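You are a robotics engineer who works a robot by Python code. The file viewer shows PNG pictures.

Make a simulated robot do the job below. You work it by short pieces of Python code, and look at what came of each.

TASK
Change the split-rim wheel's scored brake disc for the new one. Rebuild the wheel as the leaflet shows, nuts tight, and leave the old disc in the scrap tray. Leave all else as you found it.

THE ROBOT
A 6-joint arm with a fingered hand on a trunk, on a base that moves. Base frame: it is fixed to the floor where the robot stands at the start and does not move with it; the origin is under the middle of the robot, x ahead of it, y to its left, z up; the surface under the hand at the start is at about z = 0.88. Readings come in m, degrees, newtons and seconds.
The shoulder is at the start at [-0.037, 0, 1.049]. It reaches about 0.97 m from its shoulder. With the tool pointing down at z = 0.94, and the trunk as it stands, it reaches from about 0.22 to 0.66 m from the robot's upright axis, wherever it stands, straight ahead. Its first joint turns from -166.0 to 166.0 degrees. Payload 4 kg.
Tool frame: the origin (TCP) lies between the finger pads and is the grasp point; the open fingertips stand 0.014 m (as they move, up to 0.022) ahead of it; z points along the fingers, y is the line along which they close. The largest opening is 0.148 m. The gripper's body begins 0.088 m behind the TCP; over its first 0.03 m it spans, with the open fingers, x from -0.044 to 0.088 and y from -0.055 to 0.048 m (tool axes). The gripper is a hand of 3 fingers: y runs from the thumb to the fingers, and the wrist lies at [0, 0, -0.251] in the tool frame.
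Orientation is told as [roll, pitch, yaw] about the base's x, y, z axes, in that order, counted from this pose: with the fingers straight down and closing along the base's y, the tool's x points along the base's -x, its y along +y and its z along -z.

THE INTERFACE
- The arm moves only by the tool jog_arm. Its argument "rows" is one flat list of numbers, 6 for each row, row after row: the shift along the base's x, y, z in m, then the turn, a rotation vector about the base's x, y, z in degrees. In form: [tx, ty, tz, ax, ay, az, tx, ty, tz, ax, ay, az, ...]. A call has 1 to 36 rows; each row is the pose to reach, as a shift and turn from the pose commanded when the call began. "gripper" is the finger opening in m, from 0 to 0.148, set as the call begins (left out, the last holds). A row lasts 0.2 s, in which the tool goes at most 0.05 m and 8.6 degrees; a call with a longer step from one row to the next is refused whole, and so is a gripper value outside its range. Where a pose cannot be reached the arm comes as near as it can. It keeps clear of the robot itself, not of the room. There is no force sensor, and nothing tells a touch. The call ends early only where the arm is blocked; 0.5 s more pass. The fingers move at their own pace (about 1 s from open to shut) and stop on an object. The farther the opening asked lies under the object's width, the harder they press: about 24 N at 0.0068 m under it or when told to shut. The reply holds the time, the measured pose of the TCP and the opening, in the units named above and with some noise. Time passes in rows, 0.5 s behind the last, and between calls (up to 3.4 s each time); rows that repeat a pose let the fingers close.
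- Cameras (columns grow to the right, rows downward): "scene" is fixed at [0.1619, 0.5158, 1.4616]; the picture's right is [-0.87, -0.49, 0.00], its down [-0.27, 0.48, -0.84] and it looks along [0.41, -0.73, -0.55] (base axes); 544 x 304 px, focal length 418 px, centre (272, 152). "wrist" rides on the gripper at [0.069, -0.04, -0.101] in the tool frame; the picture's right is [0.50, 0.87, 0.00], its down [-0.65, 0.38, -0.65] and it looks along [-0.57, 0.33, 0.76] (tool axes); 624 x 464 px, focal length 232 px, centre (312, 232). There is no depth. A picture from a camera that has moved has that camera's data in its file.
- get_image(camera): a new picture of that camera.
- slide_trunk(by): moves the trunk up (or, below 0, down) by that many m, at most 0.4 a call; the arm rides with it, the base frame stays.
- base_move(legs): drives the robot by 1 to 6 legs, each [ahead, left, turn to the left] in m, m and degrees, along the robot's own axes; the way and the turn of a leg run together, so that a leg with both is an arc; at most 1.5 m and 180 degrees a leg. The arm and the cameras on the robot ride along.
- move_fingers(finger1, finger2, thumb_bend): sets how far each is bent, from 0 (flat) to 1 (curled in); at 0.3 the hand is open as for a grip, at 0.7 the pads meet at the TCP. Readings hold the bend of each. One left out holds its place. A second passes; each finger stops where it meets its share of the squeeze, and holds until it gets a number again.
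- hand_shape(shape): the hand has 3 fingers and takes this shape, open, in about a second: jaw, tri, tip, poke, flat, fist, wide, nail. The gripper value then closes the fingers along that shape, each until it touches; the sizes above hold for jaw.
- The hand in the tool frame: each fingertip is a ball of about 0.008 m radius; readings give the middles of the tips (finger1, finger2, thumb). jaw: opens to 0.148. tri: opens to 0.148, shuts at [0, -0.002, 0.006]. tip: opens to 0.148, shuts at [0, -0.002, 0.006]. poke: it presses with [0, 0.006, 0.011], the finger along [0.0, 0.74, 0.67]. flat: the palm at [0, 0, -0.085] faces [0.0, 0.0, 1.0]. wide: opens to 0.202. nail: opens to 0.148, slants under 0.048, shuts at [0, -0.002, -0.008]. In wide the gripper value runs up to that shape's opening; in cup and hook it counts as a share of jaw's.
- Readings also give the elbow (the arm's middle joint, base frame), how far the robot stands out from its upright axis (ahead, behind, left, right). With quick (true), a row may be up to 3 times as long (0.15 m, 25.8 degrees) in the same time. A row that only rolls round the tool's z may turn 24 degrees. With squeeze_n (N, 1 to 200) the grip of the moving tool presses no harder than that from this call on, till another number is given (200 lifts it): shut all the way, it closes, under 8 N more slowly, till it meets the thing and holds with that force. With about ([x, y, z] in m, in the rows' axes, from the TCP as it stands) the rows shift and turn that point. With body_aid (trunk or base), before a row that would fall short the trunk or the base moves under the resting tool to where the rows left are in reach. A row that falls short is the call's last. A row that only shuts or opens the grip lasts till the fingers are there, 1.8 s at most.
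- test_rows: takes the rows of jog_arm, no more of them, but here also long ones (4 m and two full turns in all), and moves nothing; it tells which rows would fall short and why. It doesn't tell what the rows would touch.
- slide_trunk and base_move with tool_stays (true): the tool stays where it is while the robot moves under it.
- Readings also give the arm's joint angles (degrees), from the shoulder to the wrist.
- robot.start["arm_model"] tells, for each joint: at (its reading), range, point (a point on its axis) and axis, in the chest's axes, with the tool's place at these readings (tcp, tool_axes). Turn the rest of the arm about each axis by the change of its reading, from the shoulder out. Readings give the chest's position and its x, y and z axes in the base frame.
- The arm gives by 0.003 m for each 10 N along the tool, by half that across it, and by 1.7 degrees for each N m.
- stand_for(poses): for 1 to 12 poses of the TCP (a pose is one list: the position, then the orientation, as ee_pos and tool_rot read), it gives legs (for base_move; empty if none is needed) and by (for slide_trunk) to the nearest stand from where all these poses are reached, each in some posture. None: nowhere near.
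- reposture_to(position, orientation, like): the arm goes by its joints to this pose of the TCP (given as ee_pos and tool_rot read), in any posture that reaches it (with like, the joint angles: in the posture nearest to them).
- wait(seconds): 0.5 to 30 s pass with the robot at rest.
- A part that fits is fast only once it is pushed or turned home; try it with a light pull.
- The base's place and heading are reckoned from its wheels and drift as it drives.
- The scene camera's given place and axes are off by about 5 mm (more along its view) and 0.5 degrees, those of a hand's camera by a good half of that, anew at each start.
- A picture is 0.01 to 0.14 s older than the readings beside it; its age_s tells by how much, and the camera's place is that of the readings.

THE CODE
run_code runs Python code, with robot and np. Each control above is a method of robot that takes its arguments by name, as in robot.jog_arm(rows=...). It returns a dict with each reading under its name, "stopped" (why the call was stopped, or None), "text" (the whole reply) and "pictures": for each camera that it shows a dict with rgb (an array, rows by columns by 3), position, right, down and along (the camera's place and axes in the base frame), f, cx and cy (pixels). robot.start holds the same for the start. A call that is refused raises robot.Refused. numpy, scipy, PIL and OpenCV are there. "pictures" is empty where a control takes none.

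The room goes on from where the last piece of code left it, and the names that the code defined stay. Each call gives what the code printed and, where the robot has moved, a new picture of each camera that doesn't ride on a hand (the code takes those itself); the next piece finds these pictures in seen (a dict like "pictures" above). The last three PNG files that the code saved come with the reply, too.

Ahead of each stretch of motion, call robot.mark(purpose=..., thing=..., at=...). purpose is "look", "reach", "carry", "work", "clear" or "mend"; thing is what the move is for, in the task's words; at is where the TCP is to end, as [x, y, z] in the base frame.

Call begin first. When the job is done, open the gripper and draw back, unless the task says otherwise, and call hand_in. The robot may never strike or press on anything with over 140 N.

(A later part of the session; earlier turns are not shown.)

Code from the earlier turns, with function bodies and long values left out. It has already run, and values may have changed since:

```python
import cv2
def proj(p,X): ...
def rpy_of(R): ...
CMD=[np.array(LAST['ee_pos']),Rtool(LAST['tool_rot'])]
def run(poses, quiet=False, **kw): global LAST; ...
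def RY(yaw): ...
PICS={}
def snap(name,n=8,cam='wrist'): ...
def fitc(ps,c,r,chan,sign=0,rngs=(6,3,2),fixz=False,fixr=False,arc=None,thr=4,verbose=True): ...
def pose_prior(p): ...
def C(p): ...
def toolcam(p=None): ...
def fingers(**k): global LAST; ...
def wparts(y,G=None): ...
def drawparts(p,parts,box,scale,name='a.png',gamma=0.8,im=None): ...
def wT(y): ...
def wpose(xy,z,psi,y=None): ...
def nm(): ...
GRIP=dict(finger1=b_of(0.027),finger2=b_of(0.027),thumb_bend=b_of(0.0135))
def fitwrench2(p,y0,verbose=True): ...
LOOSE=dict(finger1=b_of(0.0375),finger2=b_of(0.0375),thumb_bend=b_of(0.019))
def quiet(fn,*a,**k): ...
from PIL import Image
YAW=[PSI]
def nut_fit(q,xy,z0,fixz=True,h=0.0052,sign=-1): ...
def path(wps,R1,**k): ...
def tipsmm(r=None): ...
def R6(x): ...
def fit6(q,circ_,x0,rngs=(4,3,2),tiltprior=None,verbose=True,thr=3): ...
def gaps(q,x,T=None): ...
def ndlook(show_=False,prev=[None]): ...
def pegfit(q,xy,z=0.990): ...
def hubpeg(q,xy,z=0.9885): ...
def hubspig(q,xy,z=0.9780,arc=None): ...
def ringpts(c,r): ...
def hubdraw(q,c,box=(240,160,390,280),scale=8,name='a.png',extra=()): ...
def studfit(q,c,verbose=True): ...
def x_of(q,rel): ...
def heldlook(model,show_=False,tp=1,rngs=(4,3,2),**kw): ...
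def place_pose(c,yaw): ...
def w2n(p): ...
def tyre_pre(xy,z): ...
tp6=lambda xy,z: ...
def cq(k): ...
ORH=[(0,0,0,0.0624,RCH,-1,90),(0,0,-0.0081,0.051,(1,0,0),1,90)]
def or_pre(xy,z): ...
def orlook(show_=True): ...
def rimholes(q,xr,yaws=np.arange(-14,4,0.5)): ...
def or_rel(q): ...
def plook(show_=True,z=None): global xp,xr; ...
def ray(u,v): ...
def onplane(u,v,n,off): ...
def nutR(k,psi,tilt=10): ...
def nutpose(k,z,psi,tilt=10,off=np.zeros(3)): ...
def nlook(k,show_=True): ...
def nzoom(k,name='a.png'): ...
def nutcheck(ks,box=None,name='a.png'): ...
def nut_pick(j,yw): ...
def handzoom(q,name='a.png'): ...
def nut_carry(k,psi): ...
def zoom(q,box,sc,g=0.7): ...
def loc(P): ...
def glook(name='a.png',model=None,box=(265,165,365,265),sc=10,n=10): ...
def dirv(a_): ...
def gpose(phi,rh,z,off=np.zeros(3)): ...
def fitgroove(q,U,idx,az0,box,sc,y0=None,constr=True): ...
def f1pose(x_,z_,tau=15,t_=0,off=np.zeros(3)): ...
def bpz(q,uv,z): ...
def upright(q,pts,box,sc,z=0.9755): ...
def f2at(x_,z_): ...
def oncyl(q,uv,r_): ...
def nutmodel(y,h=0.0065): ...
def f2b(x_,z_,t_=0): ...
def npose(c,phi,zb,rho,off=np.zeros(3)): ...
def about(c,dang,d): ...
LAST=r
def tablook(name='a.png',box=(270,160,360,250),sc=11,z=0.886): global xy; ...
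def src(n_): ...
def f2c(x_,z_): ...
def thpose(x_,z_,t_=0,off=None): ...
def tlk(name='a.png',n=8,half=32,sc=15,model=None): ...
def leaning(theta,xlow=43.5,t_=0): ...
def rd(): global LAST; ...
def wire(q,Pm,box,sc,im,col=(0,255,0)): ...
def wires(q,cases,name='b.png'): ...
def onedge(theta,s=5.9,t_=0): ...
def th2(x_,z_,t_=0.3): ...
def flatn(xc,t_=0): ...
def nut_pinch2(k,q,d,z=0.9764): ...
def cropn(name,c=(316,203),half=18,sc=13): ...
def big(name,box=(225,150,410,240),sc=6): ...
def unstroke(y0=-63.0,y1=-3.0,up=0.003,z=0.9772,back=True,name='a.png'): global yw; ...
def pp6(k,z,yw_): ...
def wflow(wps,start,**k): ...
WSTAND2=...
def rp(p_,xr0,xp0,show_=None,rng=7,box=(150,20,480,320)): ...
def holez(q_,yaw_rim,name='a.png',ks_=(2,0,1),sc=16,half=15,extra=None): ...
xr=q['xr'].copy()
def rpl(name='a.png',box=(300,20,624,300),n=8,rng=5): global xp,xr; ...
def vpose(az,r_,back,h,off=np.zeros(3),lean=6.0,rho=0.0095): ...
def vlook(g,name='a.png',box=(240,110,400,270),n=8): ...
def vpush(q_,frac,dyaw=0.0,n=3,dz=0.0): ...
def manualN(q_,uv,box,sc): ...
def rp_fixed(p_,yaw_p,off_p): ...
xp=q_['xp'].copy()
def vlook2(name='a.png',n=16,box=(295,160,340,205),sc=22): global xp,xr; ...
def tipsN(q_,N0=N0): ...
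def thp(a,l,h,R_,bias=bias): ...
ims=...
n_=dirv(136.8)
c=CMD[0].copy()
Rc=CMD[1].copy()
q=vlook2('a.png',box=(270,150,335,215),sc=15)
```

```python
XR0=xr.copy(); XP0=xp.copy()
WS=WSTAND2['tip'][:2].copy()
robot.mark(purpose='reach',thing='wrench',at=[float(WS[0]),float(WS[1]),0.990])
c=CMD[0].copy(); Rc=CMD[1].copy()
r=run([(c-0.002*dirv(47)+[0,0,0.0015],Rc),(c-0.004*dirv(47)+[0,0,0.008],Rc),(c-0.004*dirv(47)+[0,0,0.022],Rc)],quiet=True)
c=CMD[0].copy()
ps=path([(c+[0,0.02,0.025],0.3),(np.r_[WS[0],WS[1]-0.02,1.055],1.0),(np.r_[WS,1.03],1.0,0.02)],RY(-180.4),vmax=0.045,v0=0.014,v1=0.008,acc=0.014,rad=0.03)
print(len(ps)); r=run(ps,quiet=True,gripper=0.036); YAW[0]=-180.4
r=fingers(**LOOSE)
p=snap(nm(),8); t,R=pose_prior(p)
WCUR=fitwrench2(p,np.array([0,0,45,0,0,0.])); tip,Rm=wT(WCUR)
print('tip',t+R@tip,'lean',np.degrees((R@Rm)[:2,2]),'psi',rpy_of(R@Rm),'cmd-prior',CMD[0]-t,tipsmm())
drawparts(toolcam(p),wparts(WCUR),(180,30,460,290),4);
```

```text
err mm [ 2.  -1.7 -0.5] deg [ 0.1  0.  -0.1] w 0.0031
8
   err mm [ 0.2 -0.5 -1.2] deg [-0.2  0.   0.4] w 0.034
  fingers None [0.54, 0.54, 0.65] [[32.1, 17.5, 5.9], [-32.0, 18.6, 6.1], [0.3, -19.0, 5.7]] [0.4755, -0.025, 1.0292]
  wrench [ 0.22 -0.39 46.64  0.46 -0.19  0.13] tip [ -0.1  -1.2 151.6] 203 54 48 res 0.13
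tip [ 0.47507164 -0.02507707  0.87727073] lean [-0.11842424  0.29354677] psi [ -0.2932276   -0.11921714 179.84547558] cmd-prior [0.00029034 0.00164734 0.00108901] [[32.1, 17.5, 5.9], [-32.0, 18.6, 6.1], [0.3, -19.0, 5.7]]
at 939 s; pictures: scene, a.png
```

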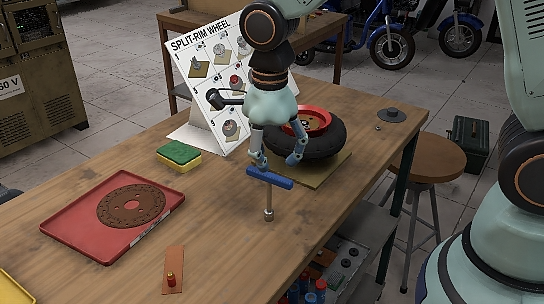

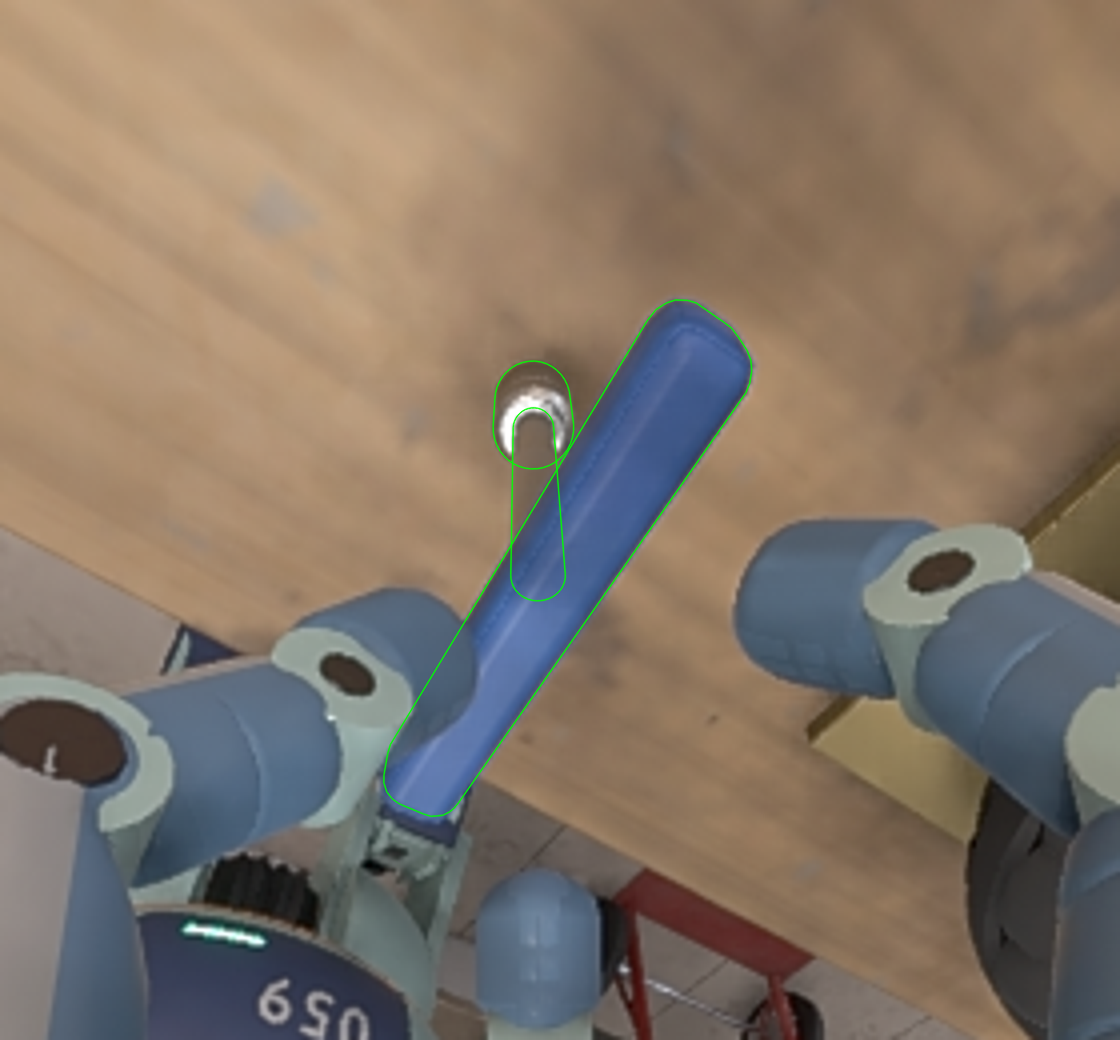

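```python
c=CMD[0].copy(); R=CMD[1].copy(); tg=c+np.array([0.0,-0.0002,-0.0405])
r=run([(np.r_[tg[:2],tg[2]+dz_],R) for dz_ in (0.031,0.019,0.008,0.002,0.0)],quiet=True); print(tipsmm(),LAST['bend'])
p=snap(nm(),6); WCUR=fitwrench2(p,np.array([0,0,6.5,0,0,0.]))
if abs(WCUR[1])<2.2 and abs(WCUR[0])<4 and 4.5<WCUR[2]<8.5:
    r=fingers(**GRIP)
    p=snap(nm(),6); WCUR=fitwrench2(p,WCUR); t,R=pose_prior(p); tip,Rm=wT(WCUR); T0=t+R@tip; print('tip',T0,'lean',np.degrees((R@Rm)[:2,2]),CMD[0]-t)
drawparts(toolcam(p),wparts(WCUR),(180,30,460,320),3);
```

```text
err mm [-0.8  1.3 -1.5] deg [-0.1  0.   0.4] w 0.0347
[[32.1, 17.5, 5.9], [-32.0, 18.6, 6.1], [0.3, -19.0, 5.7]] [0.54, 0.54, 0.65]
  wrench [ 0.89  0.17  5.72  0.35 -0.12  0.18] tip [  0.7  -0.5 110.7] 251 35 60 res 0.14
  fingers None [0.59, 0.59, 0.66] [[24.3, 14.4, 5.6], [-23.7, 14.5, 6.3], [-0.4, -13.3, 5.9]] [0.4745, -0.0231, 0.9876]
  wrench [ 0.84 -0.06  5.2   1.06  0.28 -0.69] tip [  1.3  -2.  110.2] 231 37 60 res 0.13
tip [ 0.47630462 -0.02265685  0.87788023] lean [0.28833407 0.8864718 ] [ 0.00036983 -0.00009904  0.00143156]
at 941 s; pictures: scene, a.png
```

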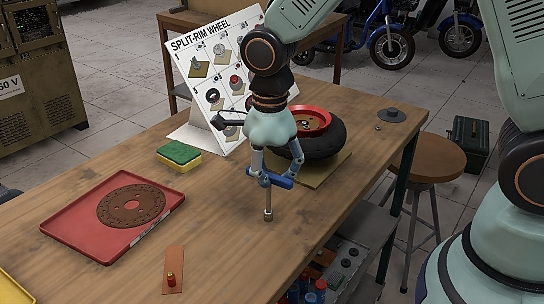

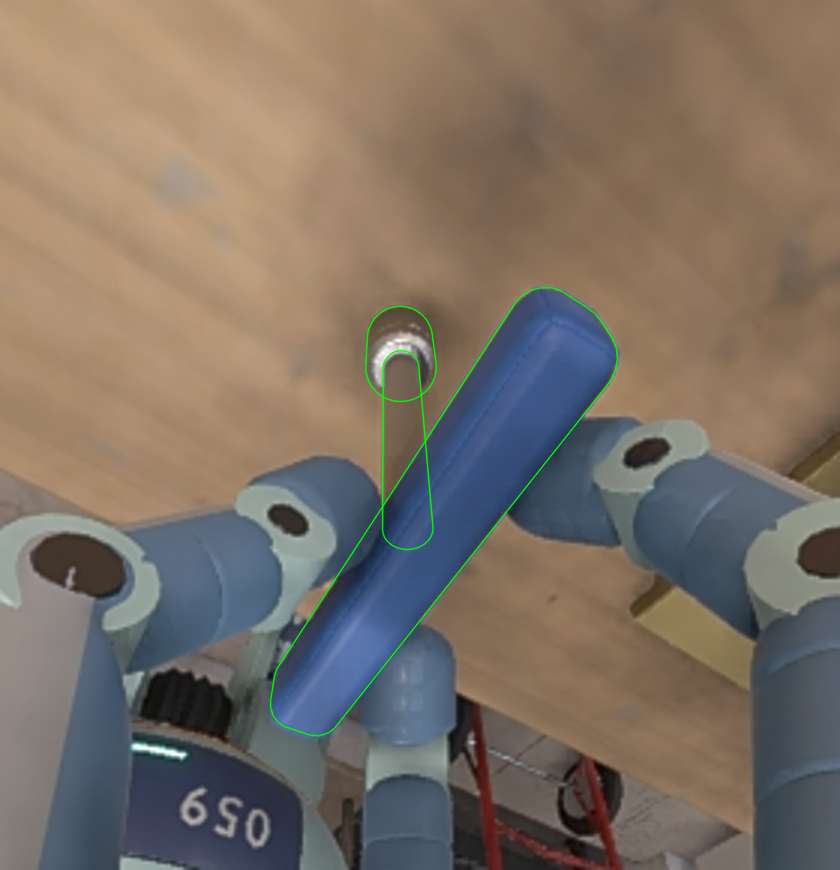

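```python
WYP=WCUR.copy(); OFF=np.array([0.,0,0]); PSI=-195.5
e_=dirv(XP0[5]+30); n_=dirv(XP0[5]+120); H2=XP0[:3]+0.03*n_; N2=H2-0.00185*e_-0.0006*n_; S0=N2-0.0205*e_-0.0003*n_; print(N2,S0)
robot.mark(purpose='mend',thing='nut lying beside its hole on the gold plate',at=[float(S0[0]),float(S0[1]),1.098])
z0=T0[2]+(CMD[0]-t)[2]
ps=wflow([([*T0[:2],0.93],-180,0.02),([T0[0],T0[1]-0.02,1.03],-184),([*S0[:2],1.03],PSI),([*S0[:2],0.996],PSI,0.012)],[*T0[:2],z0,-180],v0=0.006,v1=0.004,acc=0.010,rad=0.04)
print(len(ps),np.round([p_[0]-[0,0,0.11] for p_ in ps],3).tolist()); r=run(ps,quiet=True); YAW[0]=PSI
def wlook2(name='a.png',n=16,sc=14):
    global xr,xp,WCUR
    p_=snap(nm(),n); q_=C(p_); q_['tcp'],q_['R']=pose_prior(p_)
    WCUR=fitwrench2(p_,WCUR); tip,Rm=wT(WCUR); q_['tip']=q_['tcp']+q_['R']@tip; q_['Rw']=q_['R']@Rm; q_['y']=WCUR.copy()
    xr=fit6(q_,ORH,np.r_[xr[:3],-0.25,0.15,0],rngs=(4,3,2),tiltprior=0.1,verbose=False); zz=xr[2]-0.0155
    e1,_=fitc([q_],np.r_[xr[:2]+XP0[:2]-XR0[:2],zz],0.04,(0,1,-0.5),-1,fixz=True,fixr=True,rngs=(3,2,1.5),verbose=False)
    c_=np.r_[e1[:2],zz]+0.030*dirv(XP0[5]-1.7); xy_,a2,y_=quiet(nut_fit,q_,c_[:2],zz+0.0054); v_=xy_-e1[:2]; az1=np.degrees(np.arctan2(v_[1],v_[0]))
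    xp=np.r_[e1[:2],zz,xr[3:5],az1+1.7]; q_['xr']=xr.copy(); q_['xp']=xp.copy()
    cp=xp[:3]+R6(xp)@(0.03*dirv(120)); d_=(q_['tip']-cp)*1000
    print(' rim',np.round(xr[:3],4),'plate-rim',np.round((e1[:2]-xr[:2])*1000,2),'yaw %.2f'%xp[5],'| socket-hole along %.2f side %.2f up %.2f'%(d_@e_,d_@n_,d_[2]),'lean',np.round(np.degrees(q_['Rw'][:2,2]),1))
    u=np.round(proj(q_,cp[None])[0]).astype(int); box=(u[0]-35,u[1]-25,u[0]+35,u[1]+45)
    im=zoom(q_,box,sc,g=0.5).copy()
    for P_,col in ((ringpts(cp+[0,0,0.0054],0.0041),(255,0,255)),(ringpts(q_['tip'],0.00975),(0,255,0))):
        for w in (proj(q_,np.array(P_))-box[:2])*sc: cv2.circle(im,tuple(np.round(w).astype(int)),2,col,-1)
    Image.fromarray(im).save(name); q_['cp']=cp; return q_
q=wlook2('a.png'); Image.fromarray(zoom(q,(200,40,440,280),4,g=0.8)).save('b.png')
```

```text
[ 0.49577602 -0.22412712  0.9856244 ] [ 0.48134246 -0.23868777  0.9856244 ]
15 [[0.475, -0.023, 0.89], [0.475, -0.023, 0.907], [0.475, -0.023, 0.926], [0.475, -0.026, 0.947], [0.475, -0.032, 0.977], [0.476, -0.044, 1.013], [0.476, -0.081, 1.03], [0.478, -0.123, 1.03], [0.479, -0.164, 1.03], [0.479, -0.197, 1.03], [0.48, -0.221, 1.03], [0.48, -0.235, 1.026], [0.481, -0.238, 1.015], [0.481, -0.238, 1.004], [0.481, -0.238, 0.996]]
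   err mm [ 0.3  0.2 -0.1] deg [-0.1  0.1  0.2] w 0.0215
  wrench [ 1.21 -0.85  4.47  0.28  0.43 -1.13] tip [  2.   -1.4 109.5] 239 43 60 res 0.16
 rim [ 0.5151 -0.2466  1.0007] plate-rim [3.47 2.38] yaw 14.65 | socket-hole along -23.17 side -1.45 up 11.49 lean [-0.1 -0.9]
at 945 s; pictures: scene, a.png, b.png
```

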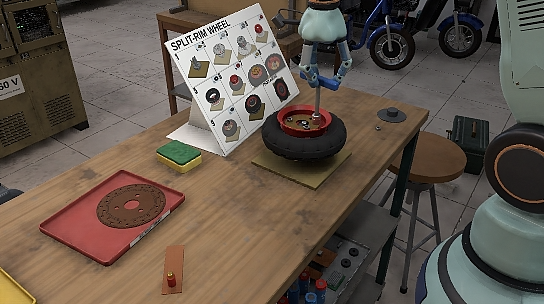

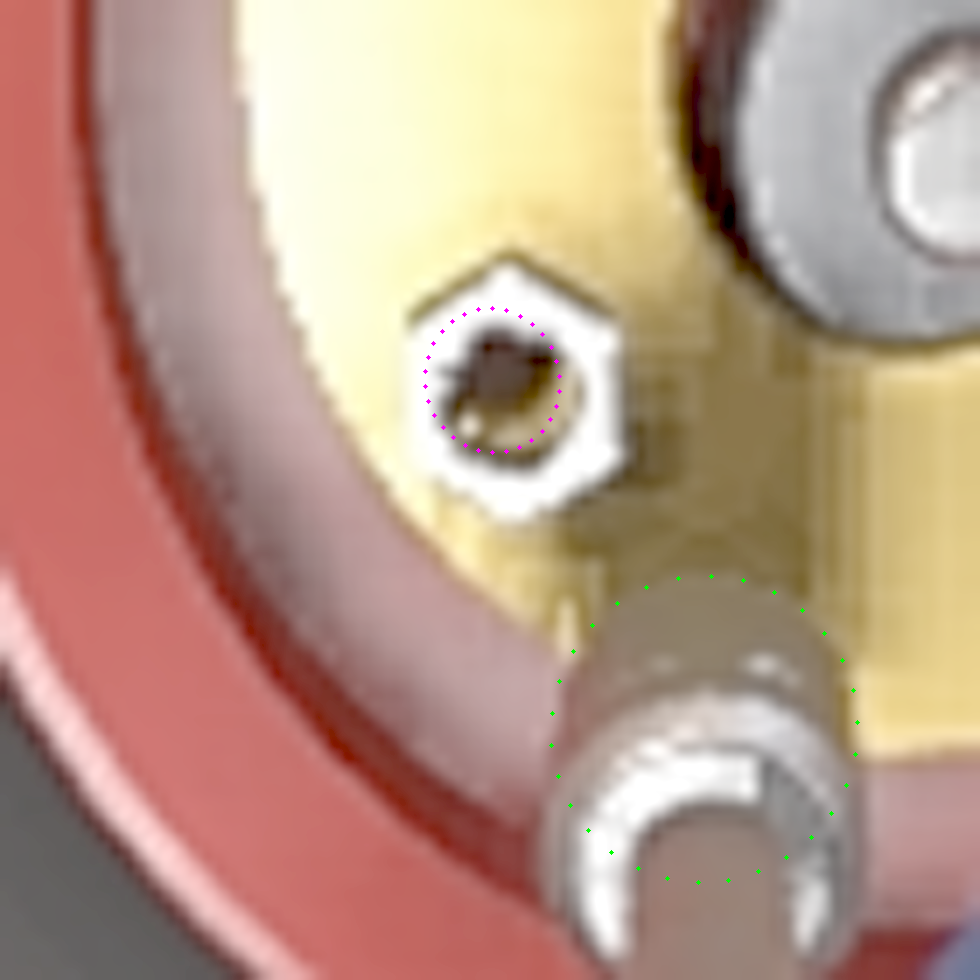

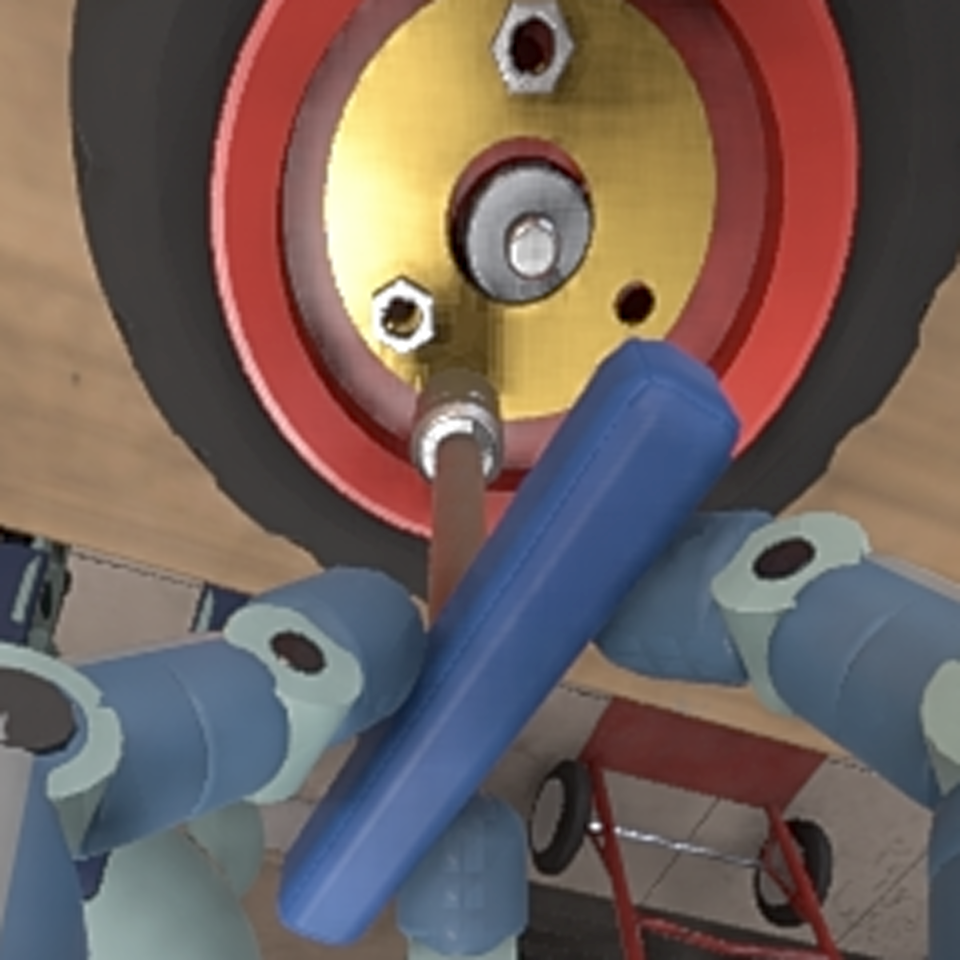

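```python
c=CMD[0].copy(); R=CMD[1].copy(); d=0.0022*e_+0.0007*n_
r=run([(c+0.5*d-[0,0,0.005],R),(c+0.9*d-[0,0,0.0085],R),(c+d-[0,0,0.0098],R)],quiet=True)
q=wlook2('a.png')
```

```text
err mm [-0.3  0.4  1. ] deg [-0.1  0.1  0.2] w 0.0215
  wrench [ 1.31 -0.77  4.71  0.26  0.39 -1.14] tip [  2.   -1.3 109.7] 240 41 61 res 0.14
 rim [ 0.5143 -0.2463  1.0012] plate-rim [3.44 2.39] yaw 14.90 | socket-hole along -21.06 side -1.14 up 1.79 lean [-0.2 -1. ]
at 946 s; pictures: scene, a.png
```

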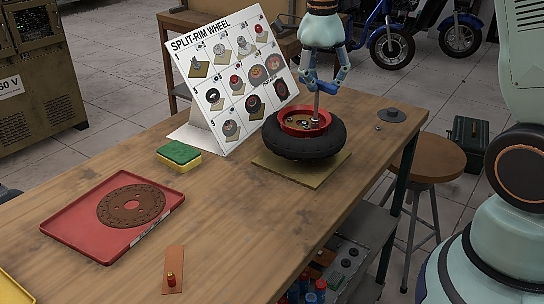

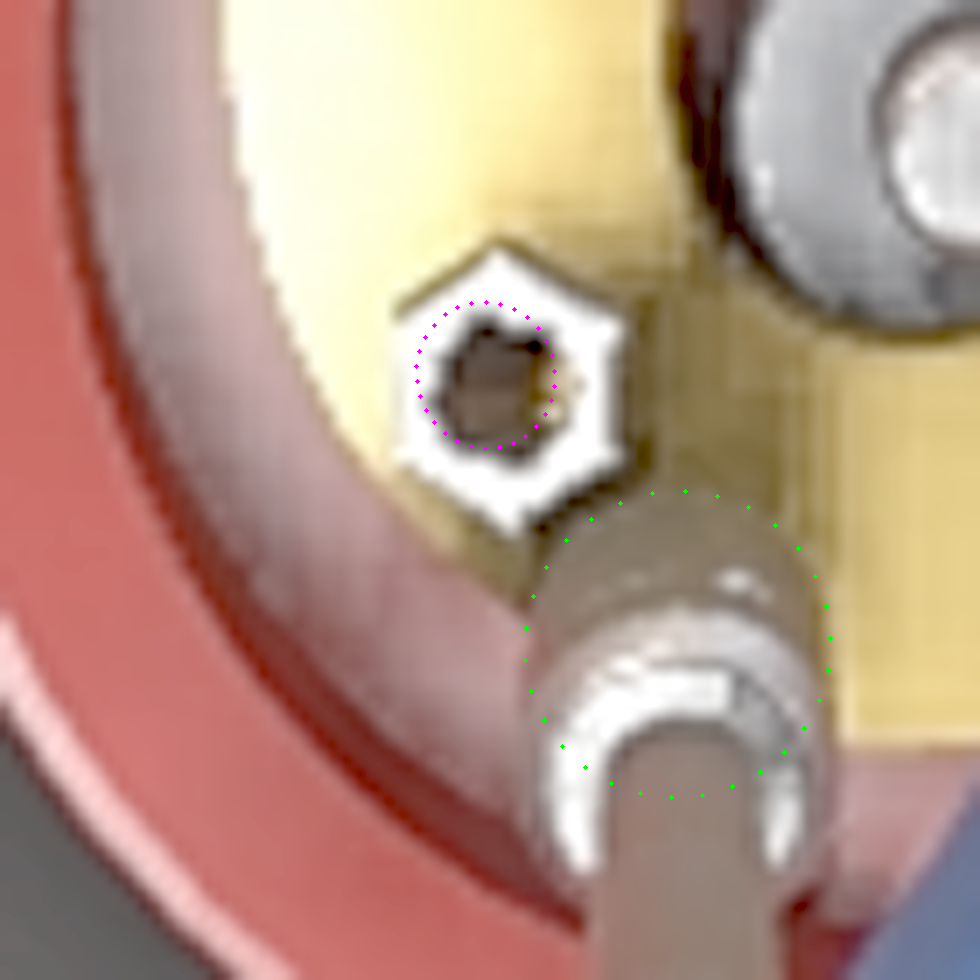

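```python
c=CMD[0].copy(); R=CMD[1].copy(); d=0.0043*e_+0.0007*n_
r=run([(c+0.5*d-[0,0,0.0005],R),(c+d-[0,0,0.0005],R)],quiet=True)
q=wlook2('a.png')
```

```text
err mm [-0.6  0.1 -0.5] deg [-0.1  0.1  0.2] w 0.0215
  wrench [ 1.33 -0.73  4.79  0.36  0.4  -1.13] tip [  2.   -1.4 109.8] 238 43 59 res 0.15
 rim [ 0.5141 -0.2464  1.0008] plate-rim [3.54 2.36] yaw 15.02 | socket-hole along -17.02 side -0.18 up 0.45 lean [-0.1 -0.9]
at 946 s; pictures: scene, a.png
```

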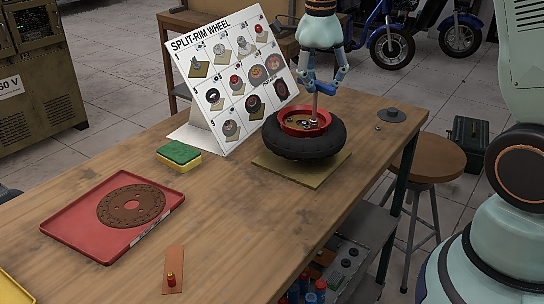

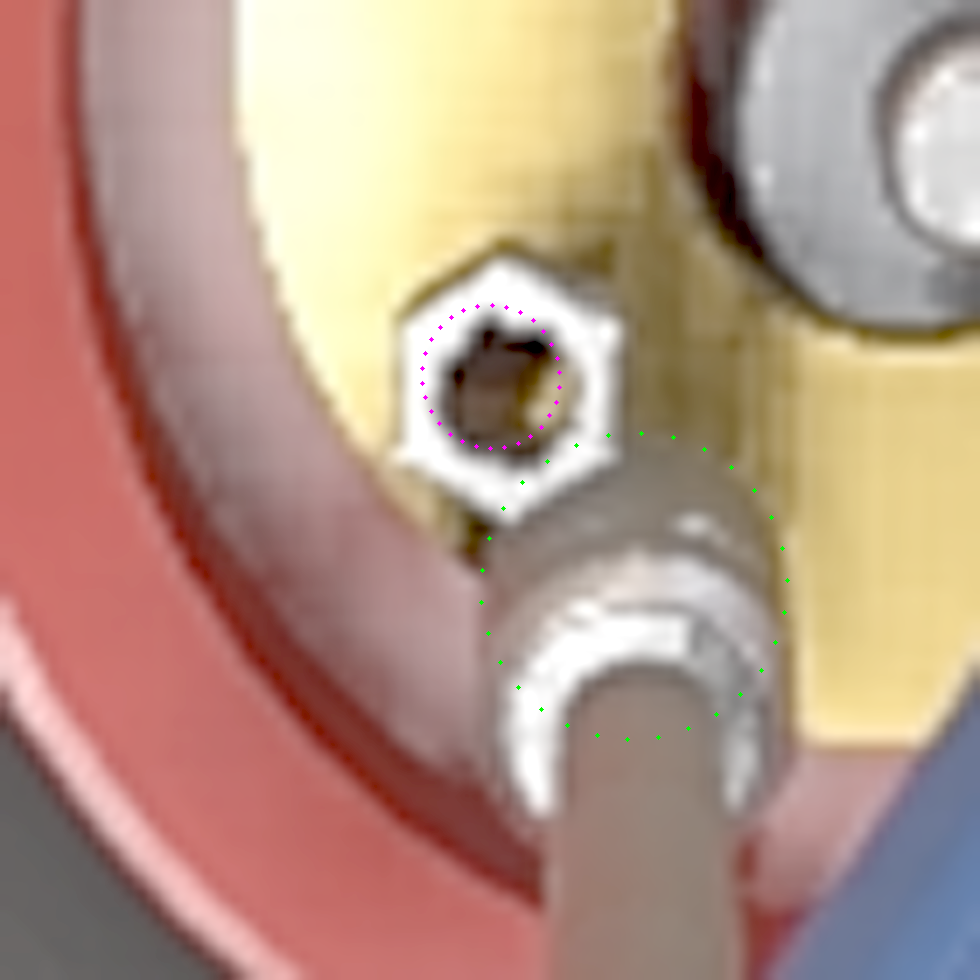

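```python
def n2meas(q_):
    xp_=q_['xp']; cp=xp_[:3]+R6(xp_)@(0.03*dirv(120))
    xy_,a2,y_=quiet(nut_fit,q_,cp[:2]-0.0012*e_[:2],cp[2]+0.0054); d_=(np.r_[xy_,0]-cp)*1000
    c0=xp_[:3]+R6(xp_)@(0.03*dirv(240))
    h0,_=fitc([q_],c0,0.0046,(0,1,-0.5),1,fixz=True,fixr=True,rngs=(3,2,1.5),verbose=False); v_=h0[:2]-xp_[:2]
    y0_=(np.degrees(np.arctan2(v_[1],v_[0]))-240)%360
    cp2=xp_[:3]+0.03*dirv(y0_+120); d2=(np.r_[xy_,0]-cp2)*1000
    print('  nut2-hole along %.2f side %.2f corner %.1f af %.1f | hole0 r %.2f yaw %.2f -> along %.2f side %.2f'%(d_@e_,d_@n_,a2,y_[4],np.hypot(*v_)*1000,y0_,d2@e_,d2@n_)); return d_
names=list(PICS)
for k_ in names[-3:]:
    p_=PICS[k_]; q_=C(p_); q_['tcp'],q_['R']=pose_prior(p_)
    xr_=fit6(q_,ORH,np.r_[xr[:3],-0.25,0.15,0],rngs=(4,3,2),tiltprior=0.1,verbose=False); zz=xr_[2]-0.0155
    e1,_=fitc([q_],np.r_[xr_[:2]+XP0[:2]-XR0[:2],zz],0.04,(0,1,-0.5),-1,fixz=True,fixr=True,rngs=(3,2,1.5),verbose=False)
    q_['xp']=np.r_[e1[:2],zz,xr_[3:5],14.85]; n2meas(q_)
```

```text
nut2-hole along -1.39 side -0.49 corner 12.8 af 12.7 | hole0 r 30.07 yaw 13.75 -> along -1.96 side -0.49
  nut2-hole along -1.49 side -0.47 corner 14.7 af 12.8 | hole0 r 30.23 yaw 13.17 -> along -2.38 side -0.46
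  nut2-hole along -1.40 side -0.43 corner 12.5 af 12.6 | hole0 r 30.15 yaw 12.82 -> along -2.46 side -0.42
at 946 s; pictures: none, as the robot has not moved
```

```python
c=CMD[0].copy(); R=CMD[1].copy(); d=0.0018*e_+0.0002*n_
r=run([(c+d+[0,0,0.0003],R)],quiet=True)
q=wlook2('a.png'); n2meas(q)
```

```text
err mm [-0.4 -1.7  0.4] deg [-0.1  0.1  0.2] w 0.0216
  wrench [ 1.27 -0.77  4.73 -0.7  -0.5  -0.85] tip [  0.4   0.5 109.7] 241 38 55 res 0.14
 rim [ 0.5152 -0.2469  1.0017] plate-rim [3.53 2.35] yaw 15.07 | socket-hole along -18.53 side 0.10 up 1.08 lean [-1.3 -1.6]
  nut2-hole along -1.16 side -0.38 corner 14.5 af 12.8 | hole0 r 30.13 yaw 12.89 -> along -2.30 side -0.38
at 947 s; pictures: scene, a.png
```

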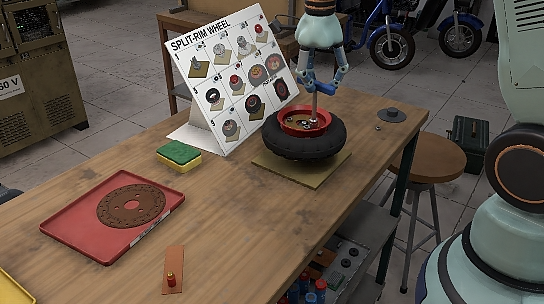

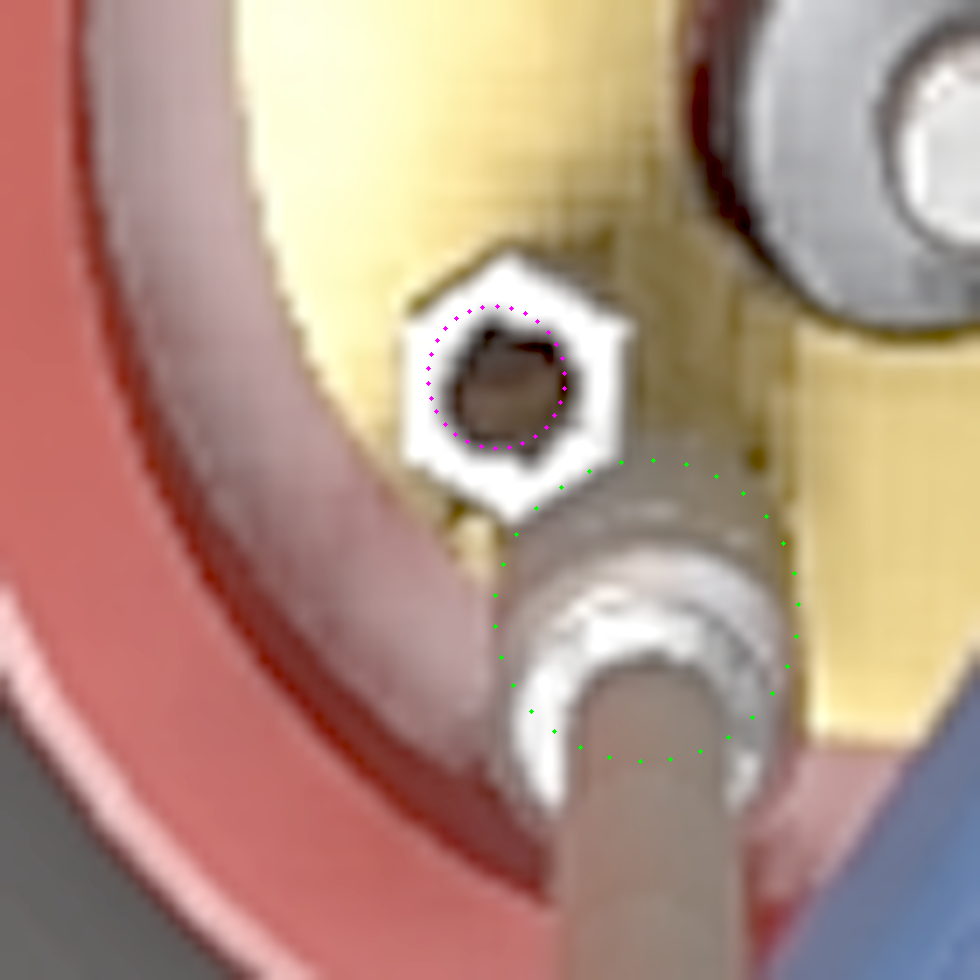

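```python
names=list(PICS); ims=[]; ims2=[]
for k_ in names[-3:]:
    p_=PICS[k_]; q_=C(p_); q_['tcp'],q_['R']=pose_prior(p_)
    xr_=fit6(q_,ORH,np.r_[xr[:3],-0.25,0.15,0],rngs=(4,3,2),tiltprior=0.1,verbose=False); d_=(q_['tcp']-xr_[:3])*1000
    print(k_,'tcp-rim along %.2f side %.2f z %.2f'%(d_@e_,d_@n_,d_[2]))
    ims.append(zoom(q_,(275,95,345,175),7,g=0.7))
Image.fromarray(np.hstack(ims)).save('a.png')
a_=PICS[names[-2]]['rgb'].astype(float); b_=PICS[names[-1]]['rgb'].astype(float)
d_=np.clip(128+2*(b_-a_),0,255).astype(np.uint8)
Image.fromarray(cv2.resize(d_[40:280,200:440],None,fx=4,fy=4,interpolation=cv2.INTER_CUBIC)).save('b.png')
s=snap('sc_w',12,'scene'); Image.fromarray(cv2.resize(s['rgb'][95:145,285:345],None,fx=16,fy=16,interpolation=cv2.INTER_CUBIC)).save('c.png')
```

```text
w510 tcp-rim along -16.89 side 29.97 z 95.97
w511 tcp-rim along -13.06 side 30.83 z 94.71
w512 tcp-rim along -12.11 side 30.56 z 95.21
at 947 s; pictures: a.png, b.png, c.png
```

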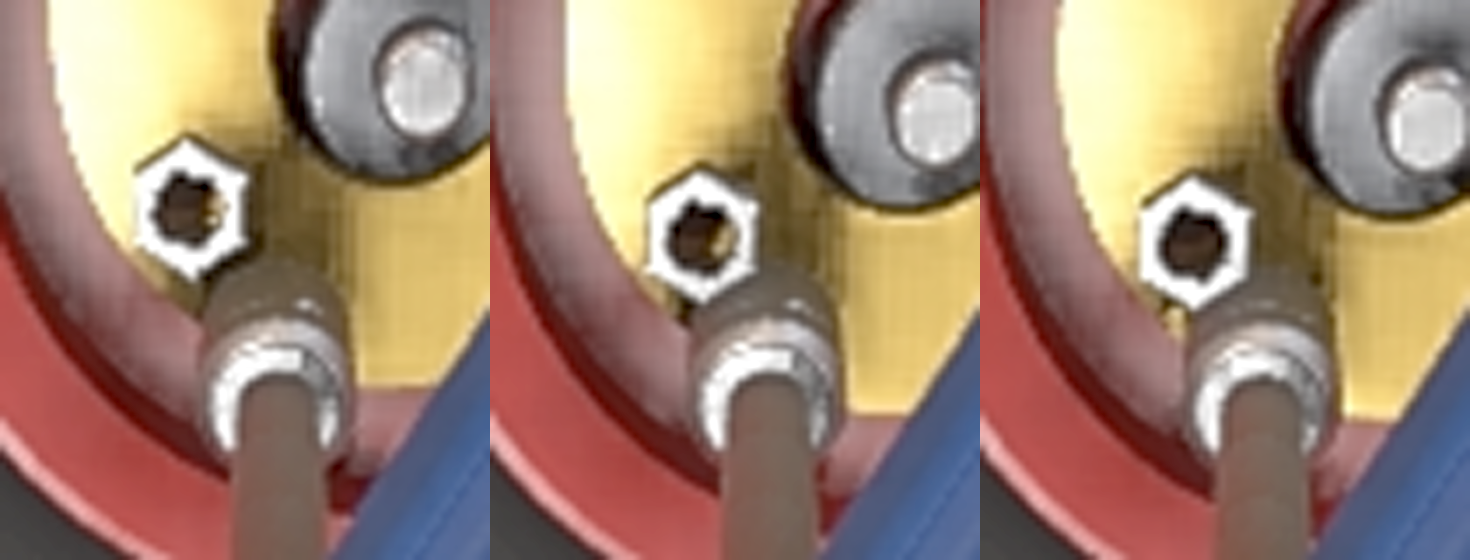

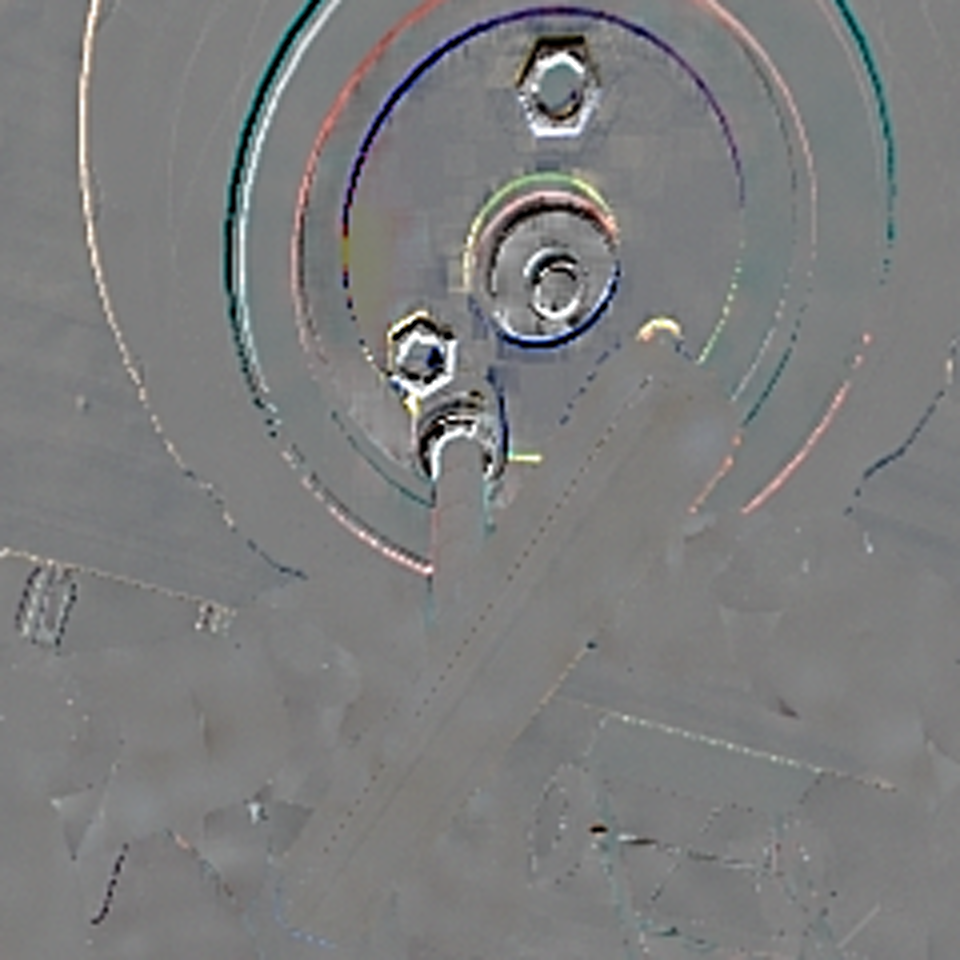

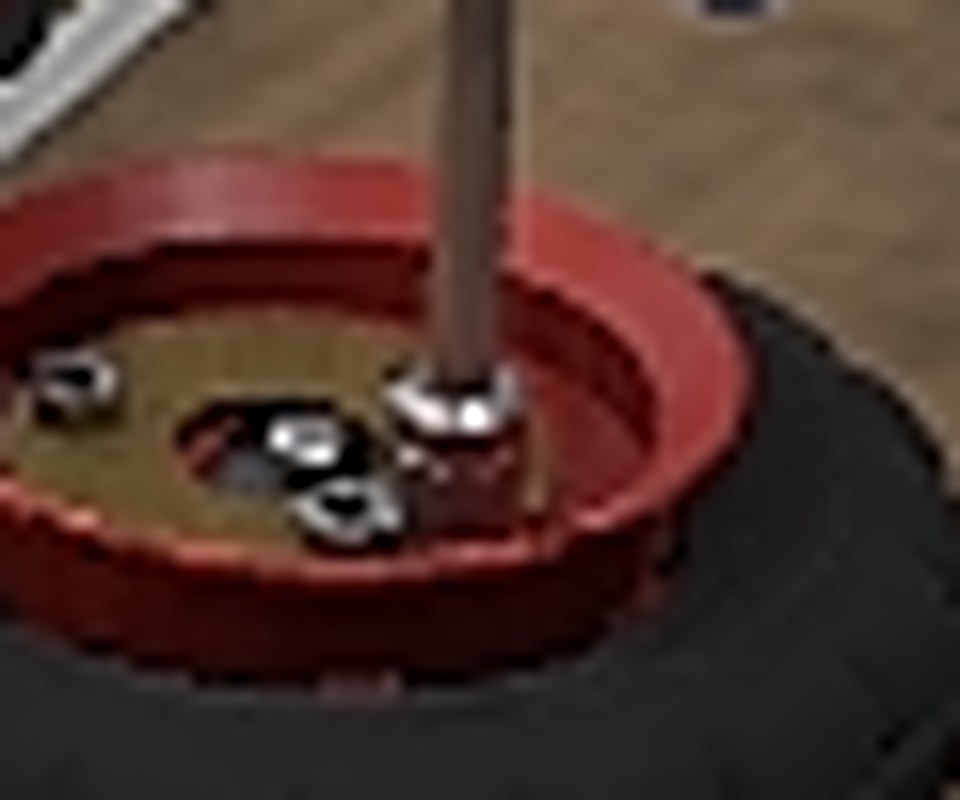

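```python
WCUR=np.array([1.3,-0.75,4.75,0.3,0.4,-1.13])
c=CMD[0].copy(); R=CMD[1].copy(); d=0.0015*e_+0.0003*n_
r=run([(c+d,R)],quiet=True)
q=wlook2('a.png'); n2meas(q); d_=(q['tcp']-xr[:3])*1000; print('tcp-rim along %.2f side %.2f z %.2f'%(d_@e_,d_@n_,d_[2]))
```

```text
err mm [-0.6 -1.1  1.3] deg [-0.1  0.1  0.2] w 0.0216
  wrench [ 1.25 -0.82  4.93 -1.76 -0.45 -0.92] tip [  0.4   2.4 109.9] 239 36 57 res 0.16
 rim [ 0.515  -0.2465  1.0014] plate-rim [3.49 2.38] yaw 14.96 | socket-hole along -17.95 side -0.33 up 1.58 lean [-1.5 -2.7]
  nut2-hole along -1.15 side -0.39 corner 15.1 af 12.9 | hole0 r 30.07 yaw 13.27 -> along -2.04 side -0.39
tcp-rim along -9.84 side 31.17 z 95.84
at 947 s; pictures: scene, a.png
```

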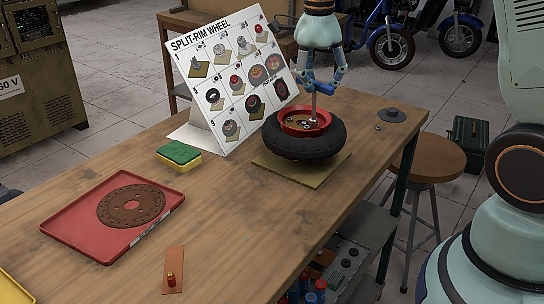

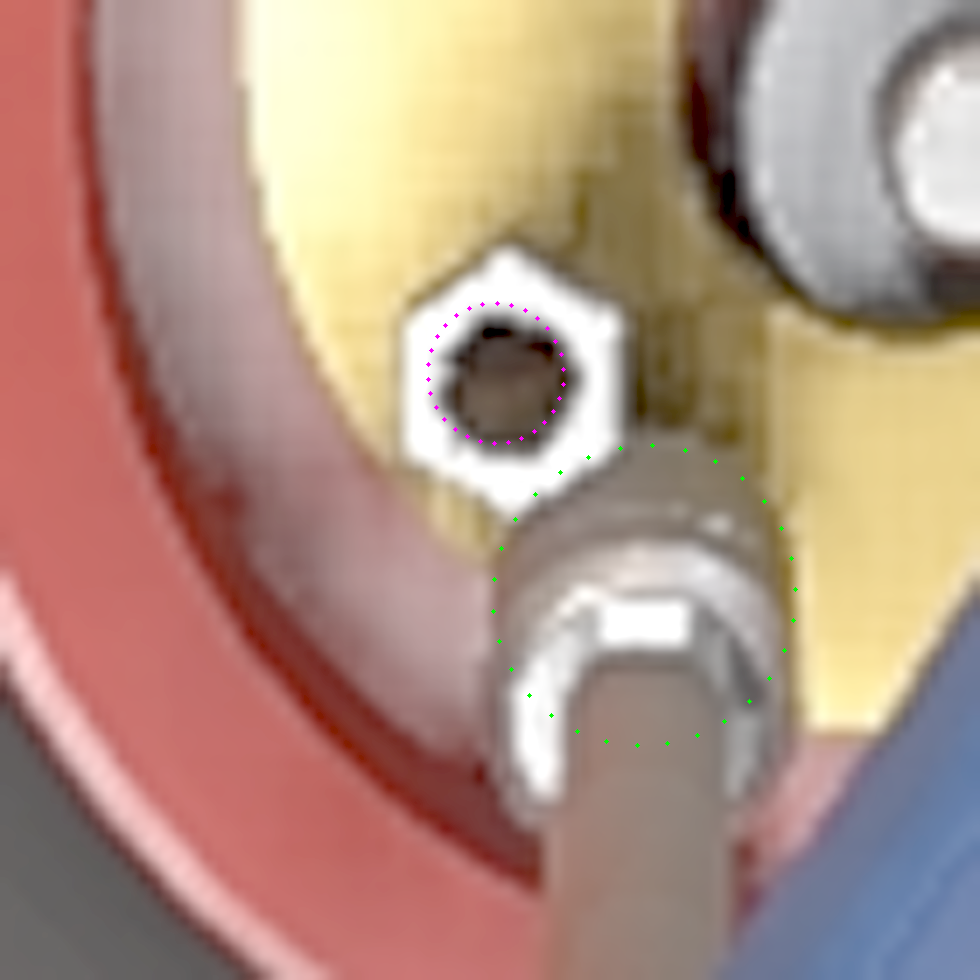

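```python
WYP=WCUR.copy(); WYP[3]=-1.2; WYP[4]=0.0
OFF=np.r_[(CMD[0]-q['tcp'])[:2]*0.5,-0.0003]
cp=q['cp']; c=CMD[0].copy(); R=CMD[1].copy()
def sk(a,l,h,psi): 
    P_=cp+1e-3*(a*e_+l*n_); return wpose(P_[:2],cp[2]+h*1e-3,psi)
print(np.round((sk(-17.3,-0.3,1.5,-195.5)[0]-c)*1000,1))
ps=[sk(-19.5,-0.3,2.0,-193)]+[sk(-21,-0.3,2.5,a_) for a_ in (-186,-178,-170,-162,-154,-146,-139)]+[sk(-20.5,-0.3,1.6,-135.5)]
r=run(ps,quiet=True); PSI=-135.5; YAW[0]=PSI
def rel(q_):
    d_=(q_['tcp']-xr[:3])*1000; print('  tcp-rim along %.2f side %.2f z %.2f'%(d_@e_,d_@n_,d_[2]))
q=wlook2('a.png'); rel(q)
try: n2meas(q)
except Exception as ex: print(ex)
Image.fromarray(zoom(q,(200,40,440,280),4,g=0.8)).save('b.png')
```

```text
[-2.5 -5.1  0.8]
   err mm [ 1.  -0.7 -0.4] deg [0.2 0.1 0. ] w 0.0215
  wrench [ 1.38 -0.95  4.41 -0.11  0.15 -1.  ] tip [  1.7  -0.8 109.4] 243 41 58 res 0.14
 rim [ 0.5149 -0.246   1.0007] plate-rim [3.31 2.55] yaw 14.96 | socket-hole along -20.21 side 0.56 up 1.95 lean [-0.7  1. ]
  tcp-rim along -18.07 side 26.86 z 95.77
need at least one array to concatenate
at 950 s; pictures: scene, a.png, b.png
```

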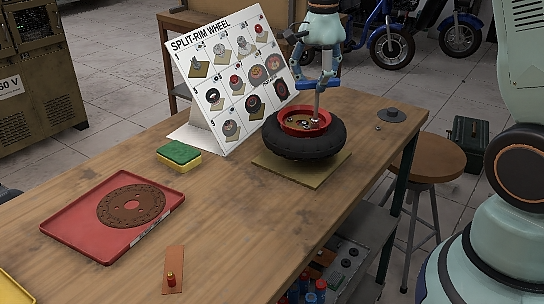

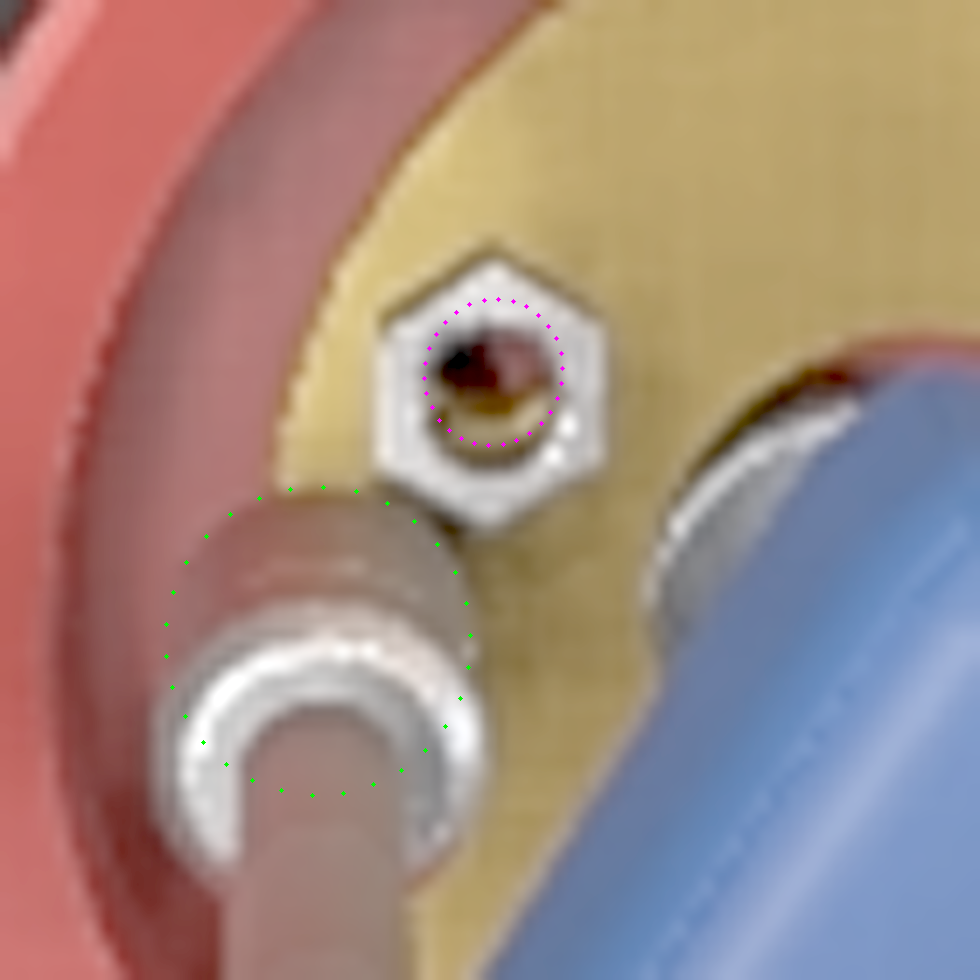

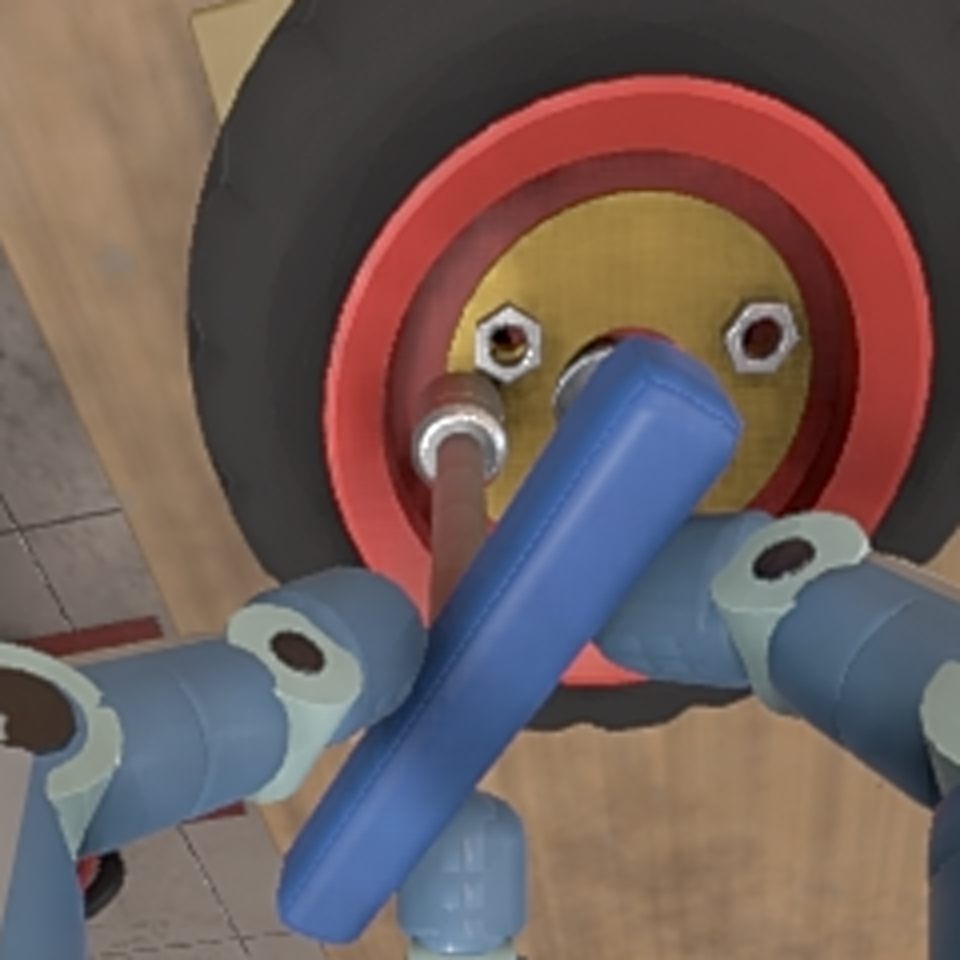

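```python
def n2m(q_):
    xp_=q_['xp']; cp=xp_[:3]+R6(xp_)@(0.03*dirv(120))
    xy_,a2,y_=quiet(nut_fit,q_,cp[:2]-0.0008*e_[:2],cp[2]+0.0054); d_=(np.r_[xy_,0]-cp)*1000
    print('  nut2-hole along %.2f side %.2f corner %.1f af %.1f'%(d_@e_,d_@n_,a2,y_[4])); return d_
n2m(q)
c=CMD[0].copy(); R=CMD[1].copy(); d=0.0053*e_-0.0006*n_
r=run([(c+d-[0,0,0.0005],R)],quiet=True)
q=wlook2('a.png'); rel(q); n2m(q)
```

```text
nut2-hole along -1.31 side -0.61 corner 14.1 af 13.0
   err mm [-0.3  0.1 -0.5] deg [ 0.1  0.2 -0.1] w 0.0216
  wrench [ 1.27 -0.98  4.39 -0.18 -0.85 -0.92] tip [ -0.3  -0.6 109.4] 244 38 59 res 0.17
 rim [ 0.5146 -0.2461  1.0011] plate-rim [3.61 2.88] yaw 14.37 | socket-hole along -17.55 side -0.11 up 1.48 lean [-1.4  0.2]
  tcp-rim along -12.54 side 26.28 z 95.27
  nut2-hole along -1.17 side -0.56 corner 12.4 af 12.9
at 950 s; pictures: scene, a.png
```

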